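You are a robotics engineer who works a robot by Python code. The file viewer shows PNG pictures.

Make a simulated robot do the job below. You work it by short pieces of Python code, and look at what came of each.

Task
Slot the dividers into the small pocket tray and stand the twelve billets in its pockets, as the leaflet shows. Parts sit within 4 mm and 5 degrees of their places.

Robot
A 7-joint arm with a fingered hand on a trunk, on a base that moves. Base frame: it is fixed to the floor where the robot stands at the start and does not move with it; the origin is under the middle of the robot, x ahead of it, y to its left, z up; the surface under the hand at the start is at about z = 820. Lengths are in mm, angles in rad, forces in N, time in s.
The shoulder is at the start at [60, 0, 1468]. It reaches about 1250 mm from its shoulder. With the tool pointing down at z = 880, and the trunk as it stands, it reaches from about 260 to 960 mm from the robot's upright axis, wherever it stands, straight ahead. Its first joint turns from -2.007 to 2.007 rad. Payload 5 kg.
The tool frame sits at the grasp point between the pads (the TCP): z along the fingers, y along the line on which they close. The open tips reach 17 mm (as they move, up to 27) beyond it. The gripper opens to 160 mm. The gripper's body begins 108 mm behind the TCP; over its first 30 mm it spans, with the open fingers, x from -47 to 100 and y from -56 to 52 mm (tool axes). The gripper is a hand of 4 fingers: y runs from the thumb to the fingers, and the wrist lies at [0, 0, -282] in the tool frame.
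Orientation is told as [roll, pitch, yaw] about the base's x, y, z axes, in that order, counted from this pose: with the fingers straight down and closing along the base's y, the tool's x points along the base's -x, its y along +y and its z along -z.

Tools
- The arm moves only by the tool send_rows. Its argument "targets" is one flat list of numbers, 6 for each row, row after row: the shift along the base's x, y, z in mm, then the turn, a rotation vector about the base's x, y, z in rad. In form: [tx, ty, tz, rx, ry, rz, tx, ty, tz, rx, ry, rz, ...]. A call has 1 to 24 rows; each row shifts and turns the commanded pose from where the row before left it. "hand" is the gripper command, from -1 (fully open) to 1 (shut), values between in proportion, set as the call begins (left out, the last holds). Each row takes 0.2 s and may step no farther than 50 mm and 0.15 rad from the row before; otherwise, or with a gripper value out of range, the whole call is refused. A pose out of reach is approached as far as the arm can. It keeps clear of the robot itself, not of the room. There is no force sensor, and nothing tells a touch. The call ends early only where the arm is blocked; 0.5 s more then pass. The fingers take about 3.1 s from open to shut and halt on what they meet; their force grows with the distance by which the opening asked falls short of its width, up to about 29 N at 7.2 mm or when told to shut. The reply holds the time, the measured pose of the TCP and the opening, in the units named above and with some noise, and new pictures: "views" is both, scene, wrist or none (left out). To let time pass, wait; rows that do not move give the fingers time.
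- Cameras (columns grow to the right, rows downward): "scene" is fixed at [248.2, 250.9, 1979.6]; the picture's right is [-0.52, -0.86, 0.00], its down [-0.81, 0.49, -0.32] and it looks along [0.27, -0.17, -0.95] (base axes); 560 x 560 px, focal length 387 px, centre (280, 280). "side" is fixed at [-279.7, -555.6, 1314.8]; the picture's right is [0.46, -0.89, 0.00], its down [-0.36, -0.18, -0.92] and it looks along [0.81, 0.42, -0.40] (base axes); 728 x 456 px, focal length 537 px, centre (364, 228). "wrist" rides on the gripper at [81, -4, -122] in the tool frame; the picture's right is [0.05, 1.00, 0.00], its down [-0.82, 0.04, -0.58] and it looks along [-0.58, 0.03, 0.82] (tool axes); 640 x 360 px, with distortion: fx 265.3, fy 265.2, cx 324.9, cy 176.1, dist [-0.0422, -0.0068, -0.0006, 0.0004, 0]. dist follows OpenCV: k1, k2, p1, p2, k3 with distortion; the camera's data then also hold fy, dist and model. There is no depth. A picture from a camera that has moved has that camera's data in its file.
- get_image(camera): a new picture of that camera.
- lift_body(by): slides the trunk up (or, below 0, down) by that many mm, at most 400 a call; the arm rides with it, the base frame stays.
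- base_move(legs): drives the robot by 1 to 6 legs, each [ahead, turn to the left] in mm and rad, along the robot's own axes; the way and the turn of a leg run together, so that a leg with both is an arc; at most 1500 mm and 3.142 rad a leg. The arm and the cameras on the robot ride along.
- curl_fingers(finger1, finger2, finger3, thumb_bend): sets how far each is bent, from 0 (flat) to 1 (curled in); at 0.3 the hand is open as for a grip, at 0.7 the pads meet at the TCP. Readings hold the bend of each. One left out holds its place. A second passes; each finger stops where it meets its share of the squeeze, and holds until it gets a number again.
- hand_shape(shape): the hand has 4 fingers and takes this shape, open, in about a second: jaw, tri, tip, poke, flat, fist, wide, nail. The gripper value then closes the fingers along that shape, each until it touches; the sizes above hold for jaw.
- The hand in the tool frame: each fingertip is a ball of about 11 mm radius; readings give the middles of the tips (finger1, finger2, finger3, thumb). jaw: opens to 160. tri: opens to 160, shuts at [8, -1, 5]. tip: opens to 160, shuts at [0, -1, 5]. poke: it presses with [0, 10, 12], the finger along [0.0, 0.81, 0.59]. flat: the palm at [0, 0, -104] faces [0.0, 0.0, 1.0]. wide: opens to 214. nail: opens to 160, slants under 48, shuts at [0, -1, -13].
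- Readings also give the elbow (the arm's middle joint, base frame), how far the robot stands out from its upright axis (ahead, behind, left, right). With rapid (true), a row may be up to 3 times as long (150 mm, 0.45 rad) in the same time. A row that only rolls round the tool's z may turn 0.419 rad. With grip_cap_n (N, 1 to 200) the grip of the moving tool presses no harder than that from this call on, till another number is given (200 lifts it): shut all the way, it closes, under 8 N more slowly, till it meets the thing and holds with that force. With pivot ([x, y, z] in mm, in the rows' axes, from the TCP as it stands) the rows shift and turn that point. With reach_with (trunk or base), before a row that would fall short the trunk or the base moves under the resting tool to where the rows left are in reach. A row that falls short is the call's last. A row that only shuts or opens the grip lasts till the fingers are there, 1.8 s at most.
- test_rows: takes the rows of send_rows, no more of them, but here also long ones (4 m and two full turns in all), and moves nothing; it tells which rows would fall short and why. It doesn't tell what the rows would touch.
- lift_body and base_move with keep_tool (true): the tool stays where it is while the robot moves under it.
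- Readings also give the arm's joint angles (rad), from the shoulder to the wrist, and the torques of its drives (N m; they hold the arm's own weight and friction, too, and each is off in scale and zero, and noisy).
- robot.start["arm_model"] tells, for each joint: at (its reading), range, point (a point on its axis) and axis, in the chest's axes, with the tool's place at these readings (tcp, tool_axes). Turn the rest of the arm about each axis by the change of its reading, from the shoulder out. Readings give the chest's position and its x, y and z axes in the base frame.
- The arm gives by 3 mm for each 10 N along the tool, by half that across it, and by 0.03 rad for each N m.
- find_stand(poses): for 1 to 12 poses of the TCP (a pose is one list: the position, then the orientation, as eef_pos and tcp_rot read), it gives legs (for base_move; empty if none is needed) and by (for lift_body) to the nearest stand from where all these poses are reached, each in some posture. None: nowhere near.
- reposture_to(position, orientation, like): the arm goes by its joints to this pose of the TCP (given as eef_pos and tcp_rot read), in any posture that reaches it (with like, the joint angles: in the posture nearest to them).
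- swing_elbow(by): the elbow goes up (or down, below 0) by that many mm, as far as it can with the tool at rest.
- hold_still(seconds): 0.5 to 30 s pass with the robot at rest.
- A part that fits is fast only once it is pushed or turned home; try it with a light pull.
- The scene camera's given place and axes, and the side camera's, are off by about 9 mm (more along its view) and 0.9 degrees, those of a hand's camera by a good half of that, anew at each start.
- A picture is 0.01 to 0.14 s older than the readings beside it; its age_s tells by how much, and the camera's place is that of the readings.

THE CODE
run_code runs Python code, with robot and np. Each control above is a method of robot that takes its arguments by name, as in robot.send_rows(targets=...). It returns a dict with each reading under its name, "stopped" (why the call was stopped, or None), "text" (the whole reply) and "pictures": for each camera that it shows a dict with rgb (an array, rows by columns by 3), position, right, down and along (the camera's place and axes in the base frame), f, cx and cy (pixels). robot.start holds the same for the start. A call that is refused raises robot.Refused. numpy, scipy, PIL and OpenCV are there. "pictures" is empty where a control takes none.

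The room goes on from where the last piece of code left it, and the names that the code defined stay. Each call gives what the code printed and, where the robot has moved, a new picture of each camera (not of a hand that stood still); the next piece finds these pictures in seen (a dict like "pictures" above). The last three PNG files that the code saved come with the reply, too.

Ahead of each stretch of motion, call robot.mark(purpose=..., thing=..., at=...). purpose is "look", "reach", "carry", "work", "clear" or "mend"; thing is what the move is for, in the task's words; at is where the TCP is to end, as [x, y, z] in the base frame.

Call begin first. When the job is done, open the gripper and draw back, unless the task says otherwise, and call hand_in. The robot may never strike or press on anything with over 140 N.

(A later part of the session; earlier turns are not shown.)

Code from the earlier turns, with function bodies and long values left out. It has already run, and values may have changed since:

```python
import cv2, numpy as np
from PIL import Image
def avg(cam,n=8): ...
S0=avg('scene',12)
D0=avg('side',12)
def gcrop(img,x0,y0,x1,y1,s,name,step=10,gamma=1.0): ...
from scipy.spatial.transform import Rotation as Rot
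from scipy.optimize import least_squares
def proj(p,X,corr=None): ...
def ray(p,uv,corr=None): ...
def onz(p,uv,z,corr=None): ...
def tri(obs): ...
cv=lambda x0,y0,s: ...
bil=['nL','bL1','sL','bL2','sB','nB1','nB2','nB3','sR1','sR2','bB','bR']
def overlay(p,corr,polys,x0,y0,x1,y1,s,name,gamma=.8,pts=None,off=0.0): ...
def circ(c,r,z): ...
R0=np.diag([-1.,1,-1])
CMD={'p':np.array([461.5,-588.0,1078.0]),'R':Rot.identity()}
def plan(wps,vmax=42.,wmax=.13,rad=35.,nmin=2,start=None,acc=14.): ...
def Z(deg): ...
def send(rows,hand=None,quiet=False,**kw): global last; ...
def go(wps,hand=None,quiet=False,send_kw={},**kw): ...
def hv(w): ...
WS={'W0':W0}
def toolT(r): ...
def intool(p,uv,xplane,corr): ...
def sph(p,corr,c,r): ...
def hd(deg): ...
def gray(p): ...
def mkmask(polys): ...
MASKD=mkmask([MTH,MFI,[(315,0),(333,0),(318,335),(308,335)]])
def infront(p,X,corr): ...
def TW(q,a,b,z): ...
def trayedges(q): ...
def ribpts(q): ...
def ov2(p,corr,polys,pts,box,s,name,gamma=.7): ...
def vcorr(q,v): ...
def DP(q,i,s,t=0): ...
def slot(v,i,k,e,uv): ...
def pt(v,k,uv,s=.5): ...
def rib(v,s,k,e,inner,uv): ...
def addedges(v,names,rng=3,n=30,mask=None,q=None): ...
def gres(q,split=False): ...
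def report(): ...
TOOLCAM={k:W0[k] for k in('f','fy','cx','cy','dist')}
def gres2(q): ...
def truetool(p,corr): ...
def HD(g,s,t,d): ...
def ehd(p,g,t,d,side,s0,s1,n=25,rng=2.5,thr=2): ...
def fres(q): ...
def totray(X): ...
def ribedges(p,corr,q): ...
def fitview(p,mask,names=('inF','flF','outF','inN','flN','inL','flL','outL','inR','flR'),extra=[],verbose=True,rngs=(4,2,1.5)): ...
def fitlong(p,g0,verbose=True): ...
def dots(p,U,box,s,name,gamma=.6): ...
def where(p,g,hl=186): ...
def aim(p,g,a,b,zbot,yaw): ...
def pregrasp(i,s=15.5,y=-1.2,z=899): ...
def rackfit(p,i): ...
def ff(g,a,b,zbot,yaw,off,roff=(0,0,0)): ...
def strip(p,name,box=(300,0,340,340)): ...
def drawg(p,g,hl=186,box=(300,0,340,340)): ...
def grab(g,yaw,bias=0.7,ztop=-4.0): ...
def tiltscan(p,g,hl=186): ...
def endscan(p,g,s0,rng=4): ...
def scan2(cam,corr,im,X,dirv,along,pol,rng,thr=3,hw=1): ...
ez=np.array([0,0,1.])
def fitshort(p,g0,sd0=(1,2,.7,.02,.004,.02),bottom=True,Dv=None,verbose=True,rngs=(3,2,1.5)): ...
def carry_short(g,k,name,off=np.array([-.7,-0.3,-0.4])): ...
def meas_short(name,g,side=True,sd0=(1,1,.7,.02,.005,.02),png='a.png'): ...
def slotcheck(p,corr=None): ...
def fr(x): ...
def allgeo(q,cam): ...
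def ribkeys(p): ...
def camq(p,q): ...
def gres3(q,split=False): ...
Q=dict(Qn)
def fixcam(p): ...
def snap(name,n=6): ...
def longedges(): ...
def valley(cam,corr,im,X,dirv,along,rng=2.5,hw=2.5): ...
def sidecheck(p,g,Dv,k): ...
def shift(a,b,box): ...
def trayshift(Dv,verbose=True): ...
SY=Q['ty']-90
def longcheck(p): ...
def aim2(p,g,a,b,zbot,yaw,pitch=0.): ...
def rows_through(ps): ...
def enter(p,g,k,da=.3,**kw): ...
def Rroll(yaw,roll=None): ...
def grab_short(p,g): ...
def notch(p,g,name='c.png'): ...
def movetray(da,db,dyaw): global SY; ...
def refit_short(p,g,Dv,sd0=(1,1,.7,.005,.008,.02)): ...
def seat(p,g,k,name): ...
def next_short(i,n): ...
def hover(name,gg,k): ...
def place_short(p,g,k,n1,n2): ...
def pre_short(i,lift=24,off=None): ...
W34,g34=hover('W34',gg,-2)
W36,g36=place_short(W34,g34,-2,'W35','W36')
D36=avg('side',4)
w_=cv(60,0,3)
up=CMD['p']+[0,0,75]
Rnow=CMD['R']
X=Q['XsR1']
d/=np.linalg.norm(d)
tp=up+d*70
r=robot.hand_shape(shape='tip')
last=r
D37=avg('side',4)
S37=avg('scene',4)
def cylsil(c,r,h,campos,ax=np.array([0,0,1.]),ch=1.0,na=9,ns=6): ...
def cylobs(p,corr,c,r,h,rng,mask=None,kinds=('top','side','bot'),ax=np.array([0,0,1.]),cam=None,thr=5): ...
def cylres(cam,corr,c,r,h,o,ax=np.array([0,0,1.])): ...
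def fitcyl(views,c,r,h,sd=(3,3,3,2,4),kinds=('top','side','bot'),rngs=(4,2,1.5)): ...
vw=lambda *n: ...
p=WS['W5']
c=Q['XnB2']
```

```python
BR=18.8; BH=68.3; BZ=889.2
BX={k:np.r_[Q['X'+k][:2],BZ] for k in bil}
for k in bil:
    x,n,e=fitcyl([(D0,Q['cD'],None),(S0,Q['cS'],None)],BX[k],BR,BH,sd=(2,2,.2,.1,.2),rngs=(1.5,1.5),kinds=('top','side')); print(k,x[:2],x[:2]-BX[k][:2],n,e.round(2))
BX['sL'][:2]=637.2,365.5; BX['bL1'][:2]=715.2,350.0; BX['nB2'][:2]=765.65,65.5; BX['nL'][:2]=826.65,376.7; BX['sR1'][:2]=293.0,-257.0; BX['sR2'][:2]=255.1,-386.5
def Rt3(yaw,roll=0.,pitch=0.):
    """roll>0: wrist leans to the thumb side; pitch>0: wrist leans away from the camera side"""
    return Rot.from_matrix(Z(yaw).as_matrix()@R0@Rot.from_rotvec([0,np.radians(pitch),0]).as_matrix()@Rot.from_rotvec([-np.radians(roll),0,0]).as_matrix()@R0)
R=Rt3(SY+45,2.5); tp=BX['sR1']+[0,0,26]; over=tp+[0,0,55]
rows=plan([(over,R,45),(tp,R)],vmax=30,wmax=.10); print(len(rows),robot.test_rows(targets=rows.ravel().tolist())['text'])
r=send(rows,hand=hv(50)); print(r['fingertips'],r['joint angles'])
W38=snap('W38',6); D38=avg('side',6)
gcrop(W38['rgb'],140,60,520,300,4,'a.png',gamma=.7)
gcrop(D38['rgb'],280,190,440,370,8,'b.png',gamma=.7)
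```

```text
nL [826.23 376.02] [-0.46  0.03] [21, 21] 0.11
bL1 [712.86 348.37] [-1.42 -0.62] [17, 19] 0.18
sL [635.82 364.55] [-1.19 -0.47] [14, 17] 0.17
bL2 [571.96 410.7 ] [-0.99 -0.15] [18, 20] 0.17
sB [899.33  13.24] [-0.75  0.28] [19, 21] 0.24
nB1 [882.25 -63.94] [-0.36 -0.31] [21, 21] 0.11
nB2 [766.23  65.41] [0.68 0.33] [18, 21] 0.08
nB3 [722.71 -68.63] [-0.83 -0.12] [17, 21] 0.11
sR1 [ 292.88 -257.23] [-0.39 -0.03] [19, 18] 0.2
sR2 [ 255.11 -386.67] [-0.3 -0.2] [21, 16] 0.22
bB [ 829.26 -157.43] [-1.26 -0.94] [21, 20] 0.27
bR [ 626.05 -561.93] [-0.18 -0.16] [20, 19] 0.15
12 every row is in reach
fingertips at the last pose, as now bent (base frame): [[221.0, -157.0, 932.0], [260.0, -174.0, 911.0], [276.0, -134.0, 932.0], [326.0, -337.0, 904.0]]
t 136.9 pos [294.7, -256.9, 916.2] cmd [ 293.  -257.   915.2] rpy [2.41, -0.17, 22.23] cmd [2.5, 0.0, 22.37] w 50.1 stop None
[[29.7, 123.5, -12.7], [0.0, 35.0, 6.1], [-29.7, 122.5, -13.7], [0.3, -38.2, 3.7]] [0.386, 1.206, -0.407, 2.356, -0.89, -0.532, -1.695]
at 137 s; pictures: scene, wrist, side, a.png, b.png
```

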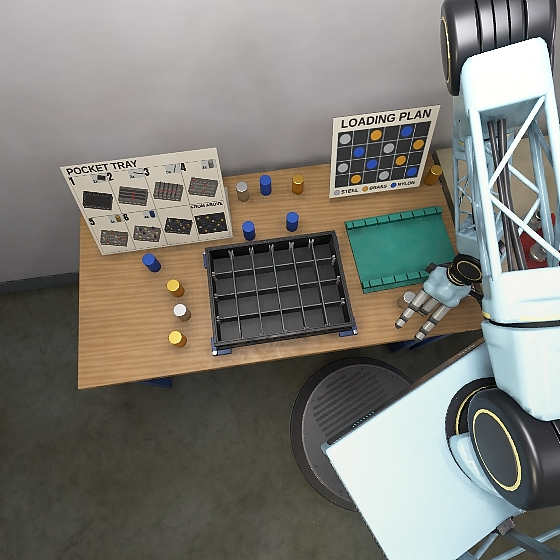

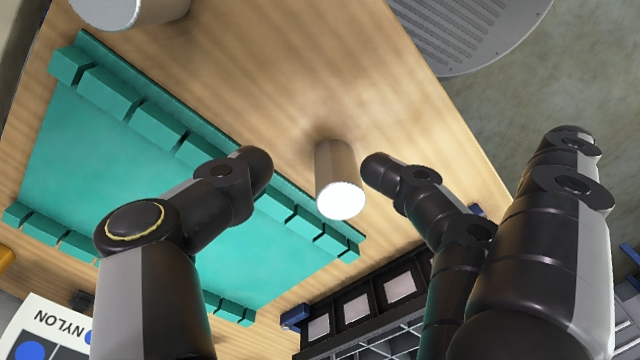

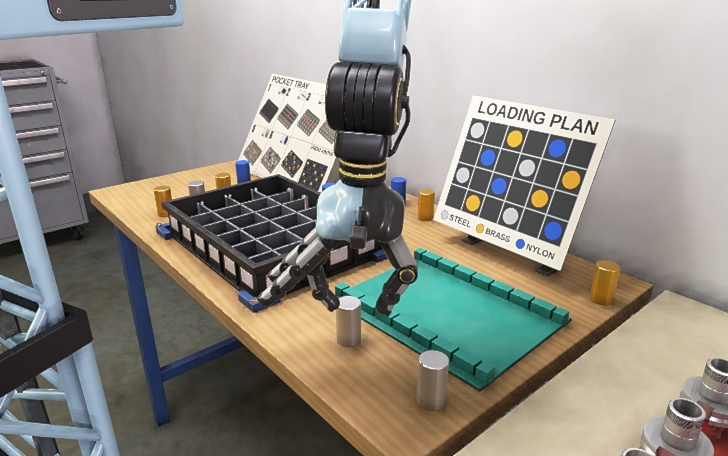

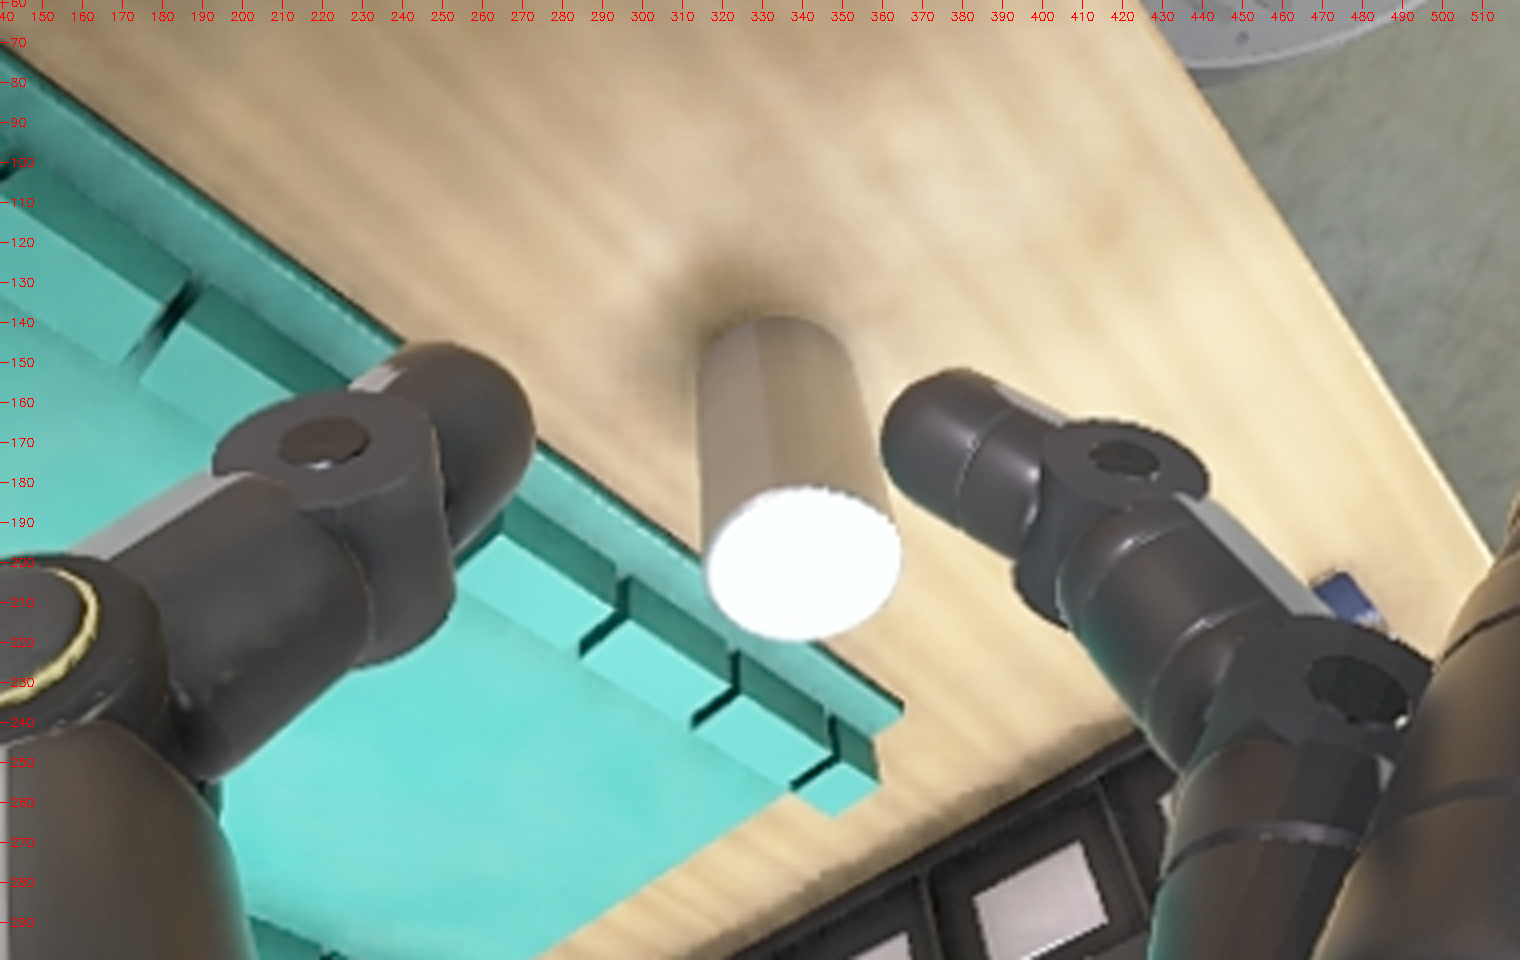

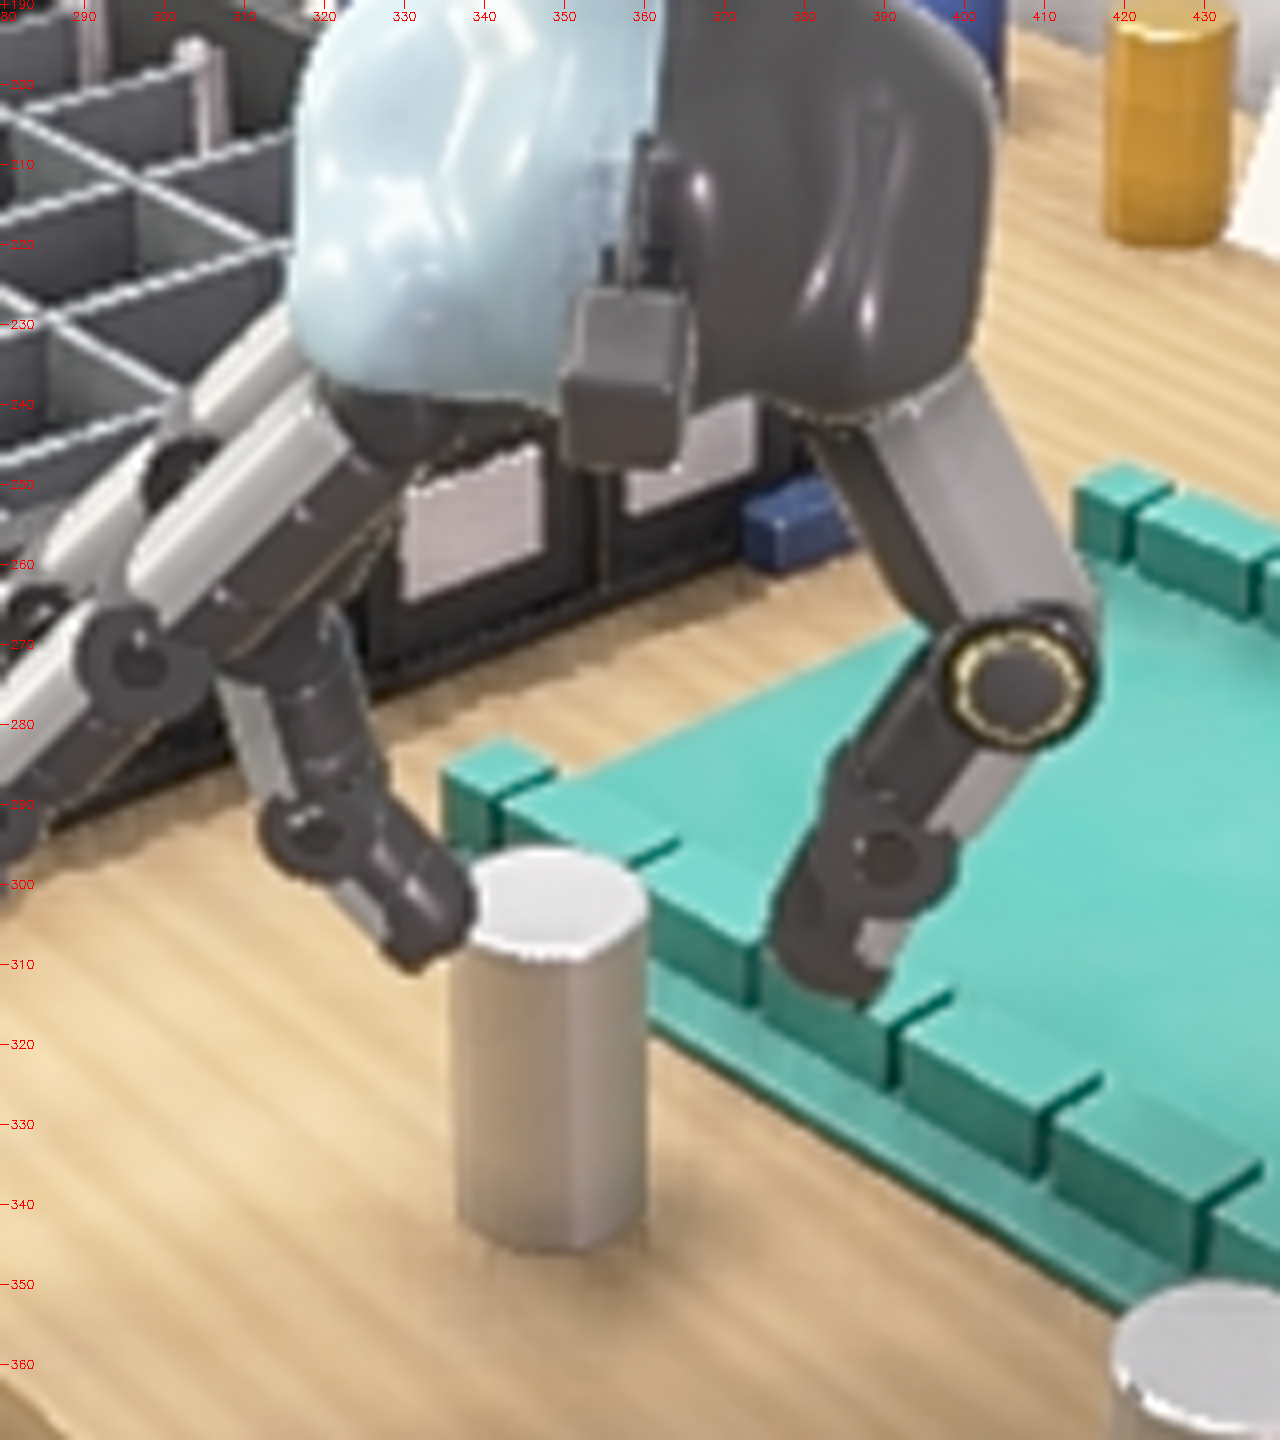

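```python
d8=cv(280,190,8); w4=cv(140,60,4)
Xs=onz(D0,d8(552,898),BZ,Q['cD'])[0]; Xw=onz(W38,w4(803,563),BZ,Q['cW'])[0]; print(Xs,Xw,BX['sR1'],tri([(D0,d8(552,898),Q['cD']),(W38,w4(803,563),Q['cW'])]))
S38=avg('scene',6)
print(fitcyl([(D38,Q['cD'],None),(W38,Q['cW'],None)],Xw,BR,BH,sd=(3,3,3,2,4)))
def diffim(a,b,box,s):
    x0,y0,x1,y1=box; return np.hstack([cv2.resize(z['rgb'][y0:y1,x0:x1],None,fx=s,fy=s,interpolation=cv2.INTER_CUBIC) for z in(a,b)])
Image.fromarray(diffim(S37,S38,(340,200,500,350),5)).save('a.png')
Image.fromarray(diffim(D37,D38,(300,230,500,430),4)).save('b.png')
print(np.round(rows[:,:3].cumsum(0)+[470.41,-83.62,985],0)); print(r['text'])
```

```text
[ 325.09 -226.43  889.2 ] [ 325.49 -223.76  889.2 ] [ 293.  -257.   889.2] [ 326.87 -224.18  887.77]
(array([ 328.49, -222.07,  886.73,   19.27,   67.78]), [27, 27], np.float64(0.3642624590412331))
[[ 461.  -93.  984.]
 [ 443. -111.  983.]
 [ 423. -130.  981.]
 [ 403. -150.  979.]
 [ 383. -169.  978.]
 [ 363. -189.  976.]
 [ 343. -208.  974.]
 [ 323. -227.  973.]
 [ 304. -247.  968.]
 [ 293. -257.  946.]
 [ 293. -257.  926.]
 [ 293. -257.  915.]]
time_s: 136.9
eef_pos: [294.7, -256.9, 916.2]
tcp_rot: [0.042, -0.003, 0.388]
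grip_width: 50.1
shape: tip
bend: [0.03, 0.58, 0.02, 0.57]
fingertips: [[29.7, 123.5, -12.7], [0.0, 35.0, 6.1], [-29.7, 122.5, -13.7], [0.3, -38.2, 3.7]]
joint angles: [0.386, 1.206, -0.407, 2.356, -0.89, -0.532, -1.695]
joint torques: [-6.21, -28.63, -8.22, 3.71, 0.23, 0.53, 0.09]
elbow: [497.9, -198.5, 1607.1]
joints allow a turn about the tool's z of: [6.283, -1.92]
trunk travel left (down, up): [-823.0, 167.0]
robot x, y, heading: [-2.9, 1.0, 0.004]
stands out: [595.0, 310.0, 350.0, 350.0]
chest position: [0.8, 0.8, 1467.3]
chest axes: [[1.0, 0.0, 0.0], [0.0, 1.0, -0.0001], [0.0, 0.0001, 1.0]]
at 137 s; pictures: a.png, b.png
```

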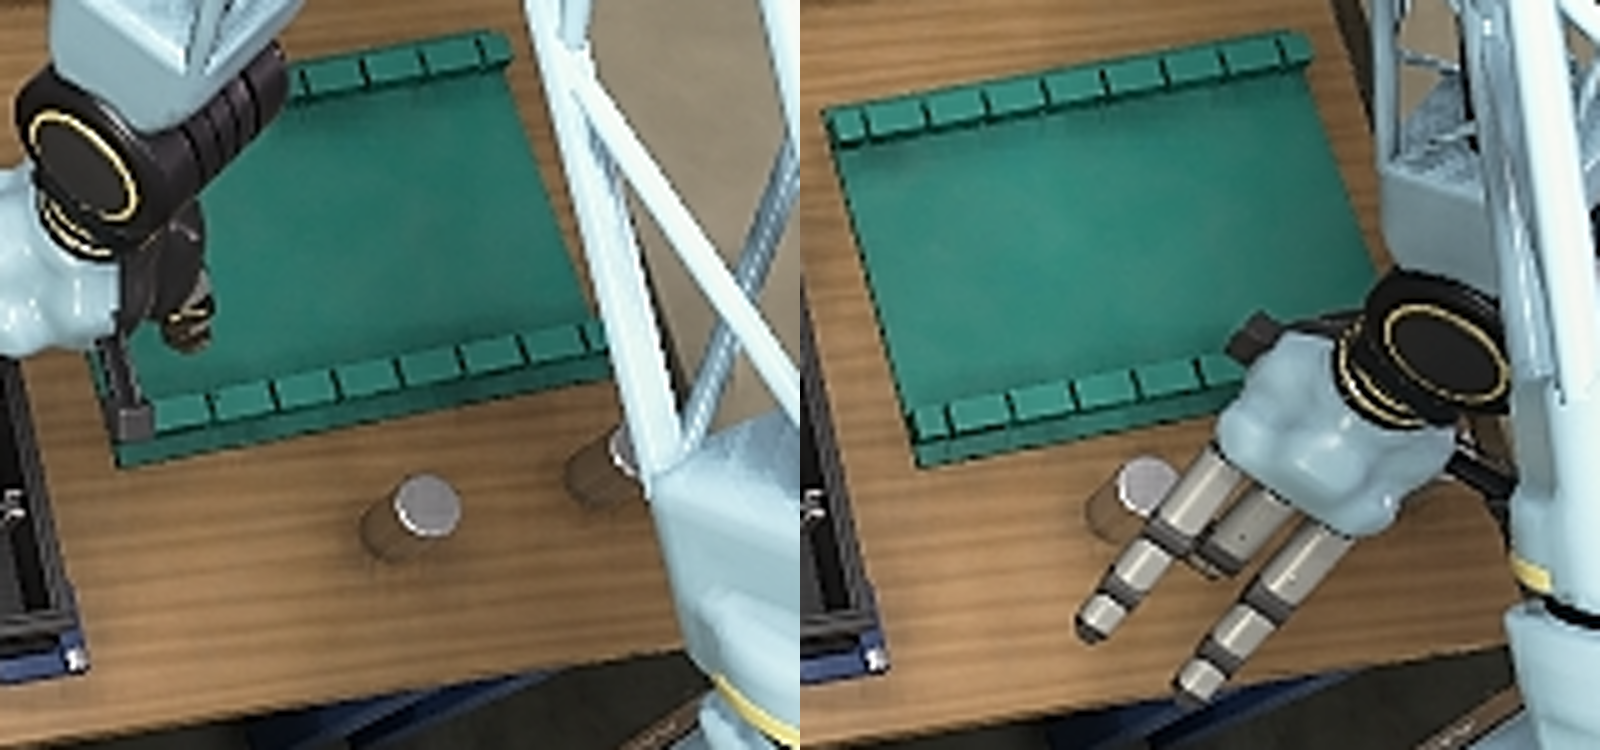

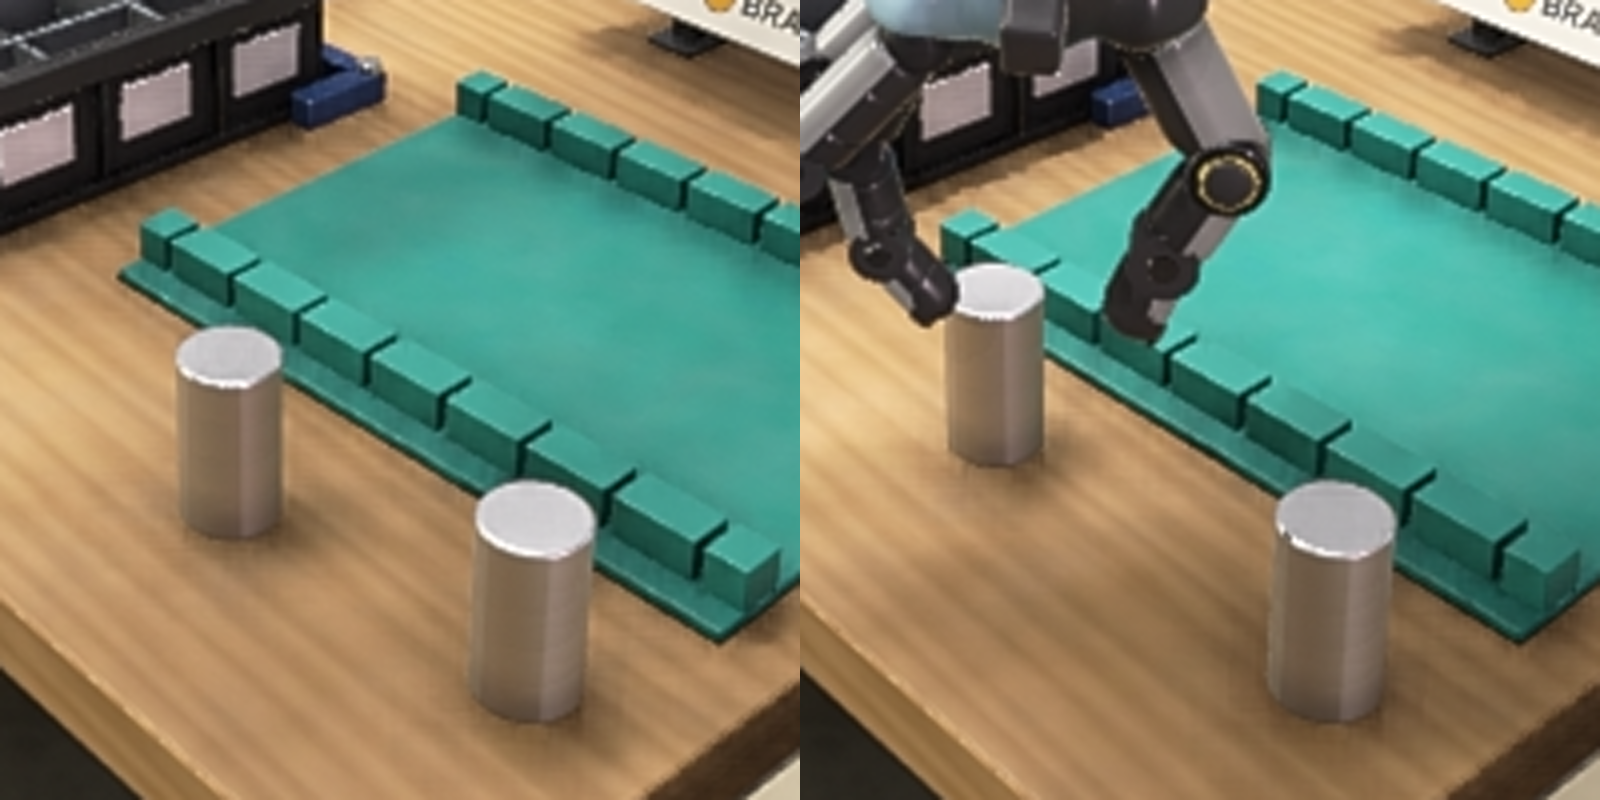

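```python
def raytool(uv,xplane):
    t,d=ray(TOOLCAM,uv,Q['cW']); return t+d*((xplane-t[0])/d[:,0])[:,None]
print('faces',raytool([w4(535,425),w4(881,438)],0))
print('thumb dip',raytool([w4(323,440)],13),'finger dip',raytool([w4(1125,458)],12),'pip',raytool([w4(1358,688)],13))
Pt,Rt=toolT(W38['read'])
def sidetool(uv,xplane):
    t,d=ray(D0,uv,Q['cD']); t=(t-Pt)@Rt; d=d@Rt; return t+d*((xplane-t[0])/d[:,0])[:,None]
print('side: tdip',sidetool([d8(884,857)],13),'tpip',sidetool([d8(1017,683)],17),'fdip',sidetool([d8(317,830)],12))
print('nails',sidetool([d8(412,973),d8(865,1008),d8(885,990)],0),sidetool([d8(412,973),d8(865,1008)],5))
def fitbil(p,c0,ax,sd=(4,4,1.5),mask=None,rngs=(6,3,1.5),tilt=False,kinds=('top','side','bot')):
    """billet top centre in the tool frame; ax: its up axis in the tool frame"""
    x0=np.r_[c0,0,0]; x=x0.copy(); AX=lambda x:Rot.from_rotvec([x[3],x[4],0]).apply(ax)
    sdv=np.r_[sd,[.1,.1] if tilt else [1e-4,1e-4]]
    for rng in rngs:
        o=cylobs(p,Q['cW'],x[:3],BR,BH,rng,mask,kinds,AX(x),TOOLCAM,thr=4)
        s=least_squares(lambda x:np.r_[cylres(TOOLCAM,Q['cW'],x[:3],BR,BH,o,AX(x))/.4,(x-x0)/sdv],x,loss='cauchy',f_scale=1.5,x_scale=[1,1,1,.01,.01]); x=s.x
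    p['UB']=np.array([z[1] for z in o]); e=abs(s.fun[:-5])*.4
    print('billet',x[:3],'tilt',np.degrees(x[3:]),'n',len(o),'good',(e<.7).sum(),'med',np.median(e).round(2))
    return x[:3],AX(x),(e<.7).sum()
Pt,Rt=truetool(W38,Q['cW']); c0=(Xw-Pt)@Rt; print(c0)
c,ax,n=fitbil(W38,c0,Rt.T@ez,mask=mkmask([[(360,150),(440,160),(500,230),(430,260),(360,185)]])); print(Pt+Rt@c)
dots(W38,W38['UB'],(280,120,400,240),8,'a.png')
tips=np.array([[0,35.6,6],[0,-37.3,3.7]])
pl=[sph(D0,Q['cD'],Pt+Rt@tips[0],10.5),sph(D0,Q['cD'],Pt+Rt@tips[1],12)]
overlay(D38,Q['cD'],pl,305,270,410,325,14,'b.png',gamma=.6)
```

```text
faces [[  0.   -26.38   7.04]
 [  0.    24.56   6.73]]
thumb dip [[ 13.   -47.2  -17.94]] finger dip [[ 12.    51.66 -14.42]] pip [[ 13.    62.09 -54.34]]
side: tdip [[ 13.   -45.75 -18.85]] tpip [[ 17.   -65.67 -56.71]] fdip [[ 12.    51.89 -14.71]]
nails [[  0.    36.51  20.7 ]
 [  0.   -44.27  20.36]
 [  0.   -47.57  16.28]] [[  5.    35.86  17.4 ]
 [  5.   -44.29  17.07]]
[-41.22  17.34  26.82]
billet [-43.05  17.62  26.89] tilt [-0. -0.] n 24 good 24 med 0.18
[ 327.08 -222.82  889.15]
at 137 s; pictures: a.png, b.png
```

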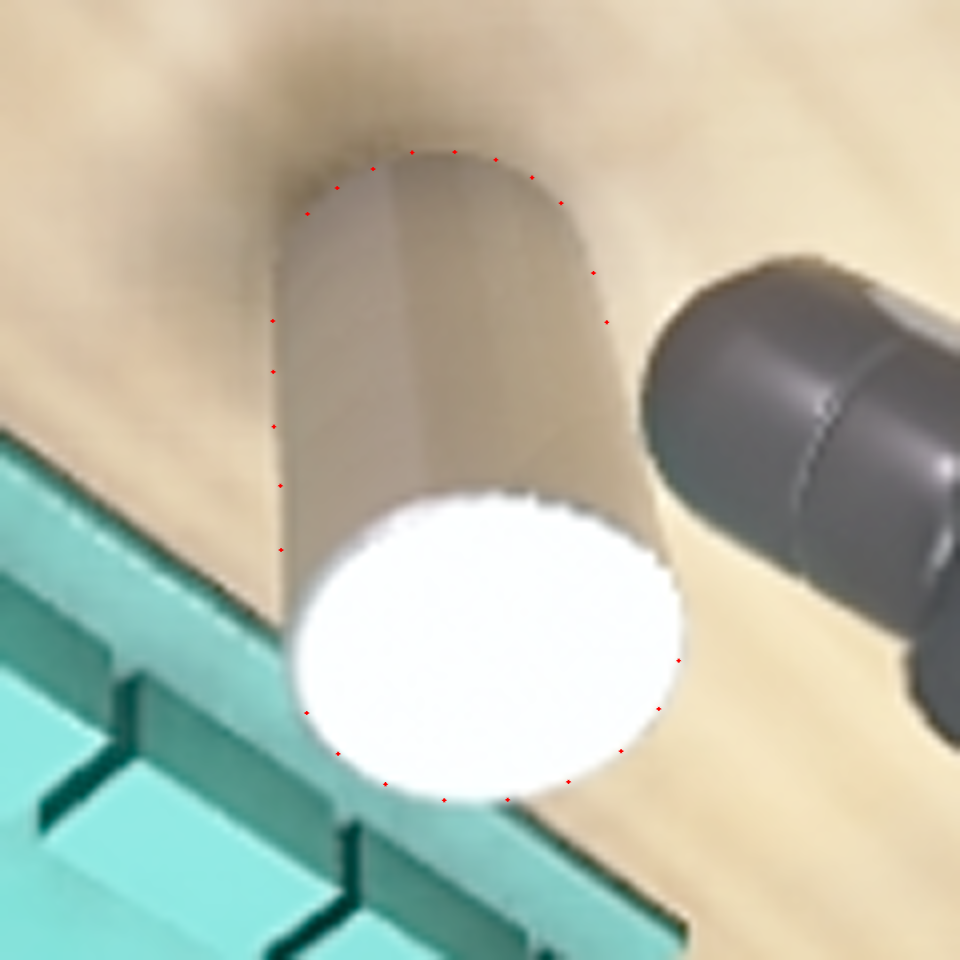

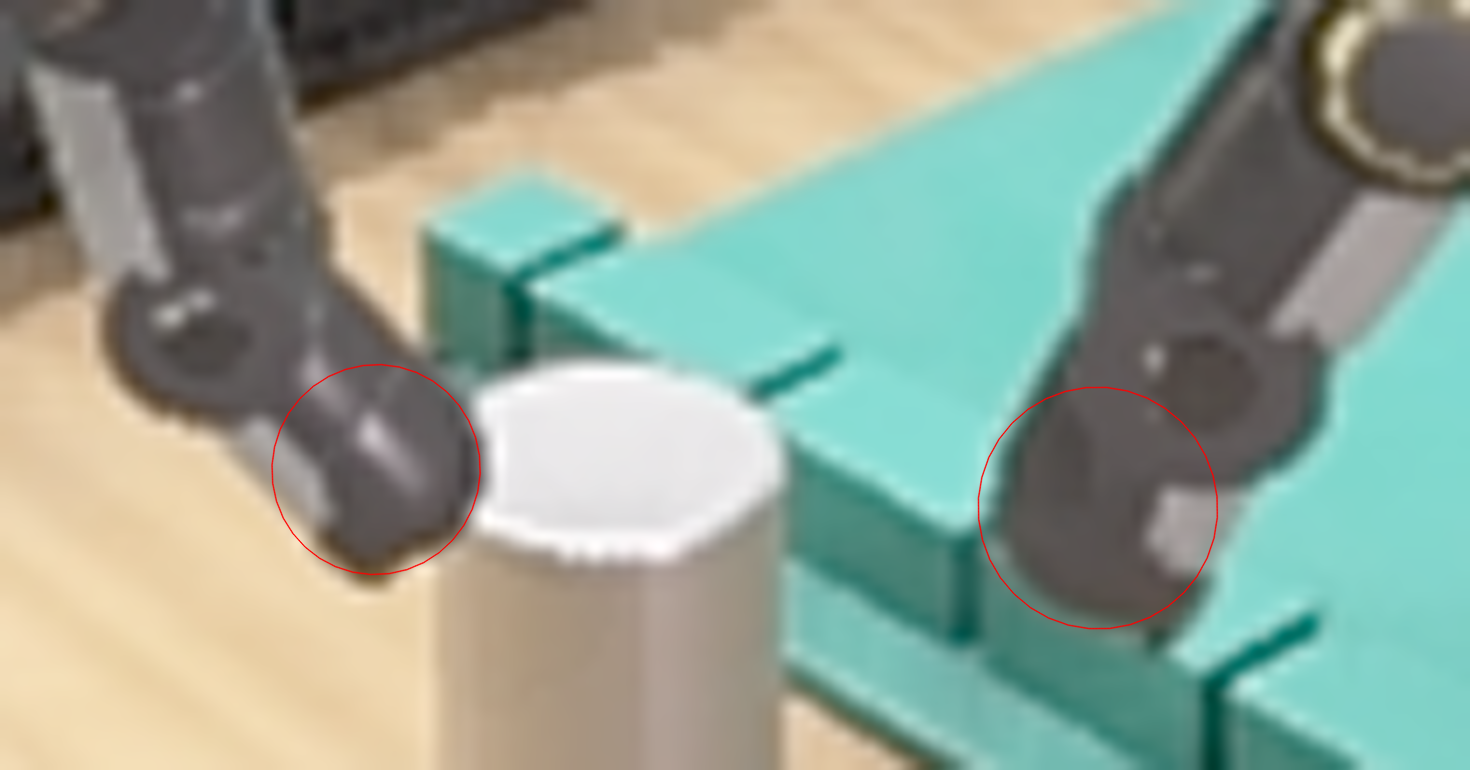

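```python
def handpts(w):
    k=50-w; S_=[]
    def cap(a,b,r0,r1,n): 
        for t in np.linspace(0,1,n): S_.append(np.r_[np.array(a)*(1-t)+np.array(b)*t,r0*(1-t)+r1*t])
    ft=np.array([0,w/2+9.8,6.]); fd=ft+[0,16.3+k*.06,-20.5+k*.03]; fp=np.array([0,62.1-k*.32,-54.3])
    tt=np.array([0,-(w/2+12.8),3.9]); td=tt+[0,-9.4-k*.08,-21.8]; tp=np.array([0,-66+k*.3,-56])
    cap(ft,fd,10.6,10.8,6); cap(fd,fp,11.5,12.5,6); cap(fp,[0,40,-112],13,13,5)
    cap(tt,td,12,12,6); cap(td,tp,12.5,14,6); cap(tp,[0,-38,-112],16,16,5)
    for c,r,hw in((fd,11,11.5),(td,12,12.5)):
        for a in np.linspace(0,2*np.pi,12,endpoint=False):
            for sx in(-1,1): S_.append(np.r_[c+[sx*(hw-1),(r-1)*np.cos(a),(r-1)*np.sin(a)],1.])
    for x in(-5,0,5): S_.append([x,ft[1]+1-k*.06,16.5,.6]); S_.append([x,tt[1]-6+k*.06,16.5,.6])
    for x in(-30,30): cap([x,123,-13],[x,42,-112],11,13,12)
    for x in(-22,22):
        for y in(-28,25): cap([x,y,-132],[x,y,-170],29,29,2)
    cap([82,-3,-130],[50,-3,-140],20,15,3); cap([0,0,-200],[0,0,-300],45,50,4); cap([-55,-10,-150],[-55,10,-150],15,15,2)
    return np.array(S_,float)
def boxsdf(P_,c,h): 
    q=abs(P_-c)-h; return np.linalg.norm(np.maximum(q,0),axis=-1)+np.minimum(q.max(-1),0)
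def cylsdf(P_,c,ztop):
    q=np.stack([np.hypot(P_[:,0]-c[0],P_[:,1]-c[1])-BR,abs(P_[:,2]-(ztop-BH/2))-BH/2],1); return np.linalg.norm(np.maximum(q,0),axis=1)+np.minimum(q.max(1),0)
def trayboxes():
    L,Wd,pa,pb=Q['L'],Q['Wd'],Q['pa'],Q['pb']; B=[]
    for s in(1,-1):
        B.append(([s*(L+5.8),0,860],[5.8,Wd+11.6,Q['zr']-860])); B.append(([0,s*(Wd+5.8),860],[L+11.6,5.8,Q['zr']-860]))
        for k in range(-2,3): B.append(([k*pa,s*(Wd-4),850],[6.3,4,28.8]))
        for k in(-1,0,1): B.append(([s*(L-4),k*pb,850],[4,6.3,28.8]))
    for k in range(-2,3): B.append(([k*pa,0,850],[1.9,Wd,25]))
    for k in(-1,0,1): B.append(([0,k*pb+.4,850],[L,1.7,25]))
    return np.array([b[0] for b in B]),np.array([b[1] for b in B])
TB=trayboxes()
def pocket(r,c): return np.array([(2.5-c)*Q['pa'],(1.5-r)*Q['pb']])
PLACED={}
def clear_tray(Pw,rad,others):
    T=totray(Pw); d=boxsdf(T[:,None,:],TB[0][None],TB[1][None]).min(1)
    for o in others: d=np.minimum(d,cylsdf(T,o,Q['zf']+BH))
    return d-rad
def toolpose(top,psi,roll,pitch,d,e=0.):
    """TCP pose so that the pinch line lies d below the billet's top centre, e toward the camera side"""
    R=Rt3(SY+psi,roll,pitch); M=R.as_matrix()@R0; h,l=hd(SY+psi)
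    return top-[0,0,d]-h*e-M@np.array([0,-.6,5.]),R
def pocketclear(rc,psi,roll,pitch,d,e=0,others=[],ws=(37,44),dab=(0,0),dz=0):
    ab=pocket(*rc)+dab; P_,R=toolpose(TW(Q,*ab,Q['zf']+BH+dz),psi,roll,pitch,d,e); M=R.as_matrix()@R0; out=[]
    for w_ in ws:
        H=HP[w_]; out.append(clear_tray(H[:,:3]@M.T+P_,H[:,3],others).min())
    return min(out)
HP={w_:handpts(w_) for w_ in(37,41,42,44,50,56)}
ORDER=[(1,3),(3,3),(2,0),(0,0),(0,2),(3,1),(2,4),(1,5),(0,4),(3,5),(2,2),(1,1)]
for i,rc in enumerate(ORDER):
    oth=[pocket(*z) for z in ORDER[:i]]; best=[]
    for psi in np.arange(-110,111,5):
        for roll in(0,2.5,5):
            best.append((round(pocketclear(rc,psi,roll,0,6.5,others=oth),1),int(psi),roll))
    best.sort(reverse=True); print(rc,[(float(a),b,c) for a,b,c in best[:8]])
```

```text
(1, 3) [(-0.3, 110, 0), (-0.3, 105, 0), (-0.3, 100, 0), (-0.3, 95, 0), (-0.3, 90, 0), (-0.3, 85, 0), (-0.3, 80, 0), (-0.3, 75, 0)]
(3, 3) [(-0.3, 25, 0), (-0.3, 20, 0), (-0.3, 15, 0), (-0.3, -5, 0), (-0.3, -10, 0), (-0.3, -15, 0), (-0.3, -20, 0), (-0.3, -25, 0)]
(2, 0) [(-0.3, 95, 0), (-0.3, 90, 0), (-0.3, 85, 0), (-0.3, 80, 0), (-0.3, 75, 0), (-0.3, 70, 0), (-0.3, 65, 0), (-0.3, -65, 0)]
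(0, 0) [(-5.4, -50, 5), (-6.0, -50, 2.5), (-6.2, -45, 5), (-6.5, 45, 5), (-6.8, 50, 0), (-6.8, 45, 2.5), (-6.8, -45, 2.5), (-7.2, 50, 2.5)]
(0, 2) [(-0.3, 30, 0), (-0.3, 25, 0), (-0.3, 20, 0), (-0.3, 15, 0), (-0.3, 10, 0), (-0.3, 5, 0), (-0.3, -15, 0), (-0.3, -20, 0)]
(3, 1) [(-0.3, 30, 0), (-0.3, 25, 0), (-0.3, 20, 0), (-0.3, 15, 0), (-0.3, 10, 0), (-0.3, 5, 0), (-0.3, 0, 0), (-0.3, -5, 0)]
(2, 4) [(-0.3, 95, 0), (-0.3, 90, 0), (-0.3, 85, 0), (-0.3, 60, 0), (-0.3, 35, 0), (-0.3, 30, 0), (-0.3, 25, 0), (-0.3, 20, 0)]
(1, 5) [(-0.3, 110, 0), (-0.3, 105, 0), (-0.3, 100, 0), (-0.3, 85, 0), (-0.3, 80, 0), (-0.3, 75, 0), (-0.3, 70, 0), (-0.3, 65, 0)]
(0, 4) [(-0.3, 30, 0), (-0.3, 25, 0), (-0.3, 20, 0), (-0.3, 15, 0), (-0.3, 10, 0), (-0.3, 5, 0), (-0.3, -15, 0), (-0.3, -20, 0)]
(3, 5) [(-6.0, 50, 2.5), (-6.8, -50, 0), (-6.9, 50, 5), (-7.2, 55, 5), (-7.2, -50, 2.5), (-7.6, 45, 0), (-7.6, -45, 0), (-7.7, 50, 0)]
(2, 2) [(-0.3, 95, 0), (-0.3, 90, 0), (-0.3, 85, 0), (-0.3, 60, 0), (-0.3, 35, 0), (-0.3, 30, 0), (-0.3, 25, 0), (-0.3, 20, 0)]
(1, 1) [(-0.3, 110, 0), (-0.3, 105, 0), (-0.3, 100, 0), (-0.3, 95, 0), (-0.3, 90, 0), (-0.3, 85, 0), (-0.3, 80, 0), (-0.3, 75, 0)]
at 137 s; pictures: none, as the robot has not moved
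```

```python
import itertools
def wallclear(rc,psi,roll,pitch,d,e=0,dab=(0,0),dz=0,ws=(37,42),others=[]):
    ab=pocket(*rc)+dab; P_,R=toolpose(TW(Q,*ab,Q['zf']+BH+dz),psi,roll,pitch,d,e); M=R.as_matrix()@R0
    H=np.concatenate([HP[w_] for w_ in ws]); T=totray(H[:,:3]@M.T+P_); D=boxsdf(T[:,None,:],TB[0][None],TB[1][None])-H[:,3:4]
    wall=[0,1,10,11]; dw=D[:,wall].min(); do=np.delete(D,wall,1).min()
    db=min([(cylsdf(T,o,zt)-H[:,3]).min() for o,zt in others]+[99])
    return dw,do,db
for rc in((0,0),(3,5)):
    sg=-np.sign(pocket(*rc))
    for off,e_,dz in((0,0,1),(1.2,0,1),(1.2,3,1),(1.2,5,1),(1.2,0,4),(1.2,3,3)):
        best=[]
        for psi,roll,pitch in itertools.product(list(range(-60,-35,3))+list(range(36,61,3))+list(range(-144,-120,3))+list(range(120,145,3)),(-5,0,5,10),(-40,-30,-20,-10,10,20,30,40)):
            h,l=hd(SY+psi); hv_=totray(TW(Q,0,0,0)+h)[0,:2]
            if abs(hv_@sg)<1.2 or np.sign(pitch)!=np.sign(hv_@sg): continue
            dw,do,_=wallclear(rc,psi,roll,pitch,6.5,-e_*np.sign(pitch),sg*off,dz); best.append((round(min(dw,do+.8),1),round(dw,1),round(do,1),psi,roll,pitch))
        best.sort(reverse=True); print(rc,'off',off,'e',e_,'dz',dz,[tuple(map(float,b)) for b in best[:3]])
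# leaflet corners
sA=cv(50,135,6); dB=cv(220,60,7)
print('TL',totray(tri([(S0,sA(60,191),Q['cS']),(D0,dB(365,94),Q['cD'])])),'TR',totray(tri([(S0,sA(997,72),Q['cS']),(D0,dB(1002,220),Q['cD'])])))
print('BL',totray(onz(S0,sA(315,722),822,Q['cS'])),'BR',totray(onz(S0,sA(1098,608),822,Q['cS'])),'foot',totray(onz(S0,sA(1060,312),822,Q['cS'])))
print('plan',[totray(Q['Xp'+k])[0].round(0).tolist() for k in('TL','BL','BR')],totray(Q['XtabFR']))
```

```text
(0, 0) off 0 e 0 dz 1 [(-2.8, -2.6, -3.6, -126.0, 5.0, 40.0), (-3.0, -2.3, -3.8, -129.0, 5.0, 30.0), (-3.1, -2.2, -3.9, 45.0, 5.0, -30.0)]
(0, 0) off 1.2 e 0 dz 1 [(-2.0, -2.0, -1.5, -132.0, 0.0, 30.0), (-2.4, -2.4, -3.2, 42.0, 5.0, -30.0), (-2.5, -1.5, -3.3, -126.0, 5.0, 40.0)]
(0, 0) off 1.2 e 3 dz 1 [(-1.0, -0.4, -1.8, 42.0, 5.0, -30.0), (-1.1, -1.0, -1.9, -132.0, 0.0, 20.0), (-1.2, -0.4, -2.0, -126.0, 5.0, 30.0)]
(0, 0) off 1.2 e 5 dz 1 [(-0.2, 0.6, -1.0, -126.0, 5.0, 30.0), (-0.4, 0.3, -1.2, -132.0, 0.0, 20.0), (-0.5, -0.4, -1.3, 48.0, 0.0, -10.0)]
(0, 0) off 1.2 e 0 dz 4 [(-0.9, -0.9, -1.2, 45.0, 5.0, -30.0), (-1.0, -1.0, -0.8, -126.0, 5.0, 40.0), (-1.1, -1.1, -1.0, -129.0, 5.0, 30.0)]
(0, 0) off 1.2 e 3 dz 3 [(-0.2, 0.3, -1.0, 45.0, 5.0, -30.0), (-0.2, -0.2, -0.4, -126.0, 5.0, 40.0), (-0.2, -0.2, -1.0, 36.0, 10.0, -40.0)]
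(3, 5) off 0 e 0 dz 1 [(-2.8, -2.6, -3.6, 54.0, 5.0, 40.0), (-3.0, -2.3, -3.8, 51.0, 5.0, 30.0), (-3.1, -2.2, -3.9, -135.0, 5.0, -30.0)]
(3, 5) off 1.2 e 0 dz 1 [(-2.0, -2.0, -1.5, 48.0, 0.0, 30.0), (-2.4, -2.4, -3.2, -138.0, 5.0, -30.0), (-2.5, -1.5, -3.3, 54.0, 5.0, 40.0)]
(3, 5) off 1.2 e 3 dz 1 [(-1.0, -0.4, -1.8, -138.0, 5.0, -30.0), (-1.1, -1.0, -1.9, 48.0, 0.0, 20.0), (-1.2, -0.4, -2.0, 54.0, 5.0, 30.0)]
(3, 5) off 1.2 e 5 dz 1 [(-0.0, 0.6, -0.8, 54.0, 5.0, 30.0), (-0.4, 0.3, -1.2, 48.0, 0.0, 20.0), (-0.5, -0.4, -1.3, -132.0, 0.0, -10.0)]
(3, 5) off 1.2 e 0 dz 4 [(-0.9, -0.9, -1.2, -135.0, 5.0, -30.0), (-1.0, -1.0, -0.8, 54.0, 5.0, 40.0), (-1.1, -1.1, -1.0, 51.0, 5.0, 30.0)]
(3, 5) off 1.2 e 3 dz 3 [(-0.2, 0.3, -1.0, -135.0, 5.0, -30.0), (-0.2, -0.2, -0.4, 54.0, 5.0, 40.0), (-0.2, -0.2, -1.0, -144.0, 10.0, -40.0)]
TL [[ 534.44  352.31 1086.52]] TR [[ 115.39  355.74 1086.07]]
BL [[536.07 205.04 822.  ]] BR [[115.78 210.05 822.  ]] foot [[117.11 396.49 822.  ]]
plan [[-209.0, 378.0, 1118.0], [-209.0, 275.0, 868.0], [-510.0, 277.0, 868.0]] [[-607.97  437.65  821.03]]
at 137 s; pictures: none, as the robot has not moved
```

```python
DG=6.8
def cmdframe(p,c):
    """point in the tool frame -> place in commanded coordinates"""
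    Pt,Rt=truetool(p,p.get('corr',Q['cW'])); return p['cmd']['p']+Rt@c
MT=None
def tipmask(w):
    m=np.zeros((360,640),np.uint8); H=handpts(w); H=H[(H[:,3]>5)&(H[:,2]>-115)]
    t,_=ray(TOOLCAM,[[0,0]],Q['cW'])
    for s_ in H:
        if not infront(TOOLCAM,s_[None,:3],Q['cW'])[0]: continue
        u=proj(TOOLCAM,sph(TOOLCAM,Q['cW'],s_[:3],s_[3]+1.0),Q['cW'])
        if abs(u).max()<3000: cv2.fillConvexPoly(m,cv2.convexHull(np.round(u).astype(np.int32)),1)
    cv2.fillPoly(m,[np.array([(455,360),(470,260),(515,180),(535,118),(605,118),(640,200),(640,360)])],1)
    cv2.fillPoly(m,[np.array([(80,360),(90,240),(200,230),(235,360)])],1); cv2.fillPoly(m,[np.array([(405,360),(420,250),(500,220),(500,360)])],1)
    return m
M50=tipmask(50); M37=tipmask(37)
C=cmdframe(W38,c); tp,R=toolpose(C,47,2,0,DG)
robot.mark(purpose='reach',thing='steel billet 1',at=list(tp))
go([(tp+[0,0,24],R)],acc=10)
def look_bil(name,Xw,mask=None):
    p=snap(name,5); Pt,Rt=truetool(p,Q['cW']); c0=(Xw-Pt)@Rt; print('model',c0)
    c,ax,n=fitbil(p,c0,Rt.T@ez,mask=M50 if mask is None else mask,sd=(4,4,.8)); dots(p,p['UB'],(230,100,420,260),5,'a.png')
    return p,c,n,np.linalg.norm(c-c0)
BX['sR1']=Pt+Rt@c
p,c,n,e=look_bil('W39',BX['sR1'])
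assert n>=15 and e<5
tp,R=toolpose(cmdframe(p,c),47,2,0,DG); print(tp-CMD['p'])
go([(tp,R)],acc=8,quiet=True)
r=send([[0]*6],hand=1,grip_cap_n=200); print(r['fingertips'])
W40=snap('W40',5); Pt,Rt=truetool(W40,Q['cW']); c40,ax,n=fitbil(W40,np.array([0,-.6,-1.8]),Rt.T@ez,mask=M37,sd=(3,3,.8),tilt=True,rngs=(3,2,1.5))
dots(W40,W40['UB'],(230,100,420,260),5,'b.png')
D40=avg('side',4); gcrop(D40['rgb'],290,260,410,360,9,'c.png',gamma=.7)
```

```text
t 138.2 pos [325.4, -221.8, 910.0] cmd [ 325.65 -223.    911.35] rpy [2.41, 0.11, 23.95] cmd [2.0, 0.0, 24.37] w 49.8 stop None
model [-0.2  -2.28 19.98]
billet [-2.1  -2.2  22.38] tilt [-0. -0.] n 25 good 24 med 0.21
[  2.27   0.12 -24.23]
t 141.0 pos [327.7, -222.6, 886.6] cmd [ 327.92 -222.88  887.12] rpy [2.46, -0.06, 24.01] cmd [2.0, -0.0, 24.37] w 32.8 stop None
[[30.6, 115.2, -7.0], [-0.5, 27.4, 5.6], [-29.5, 112.6, -4.9], [0.3, -26.9, 3.5]]
billet [ 0.33  1.28 -1.83] tilt [ 0.41 -0.22] n 23 good 19 med 0.15
at 141 s; pictures: scene, wrist, side, a.png, b.png, c.png
```

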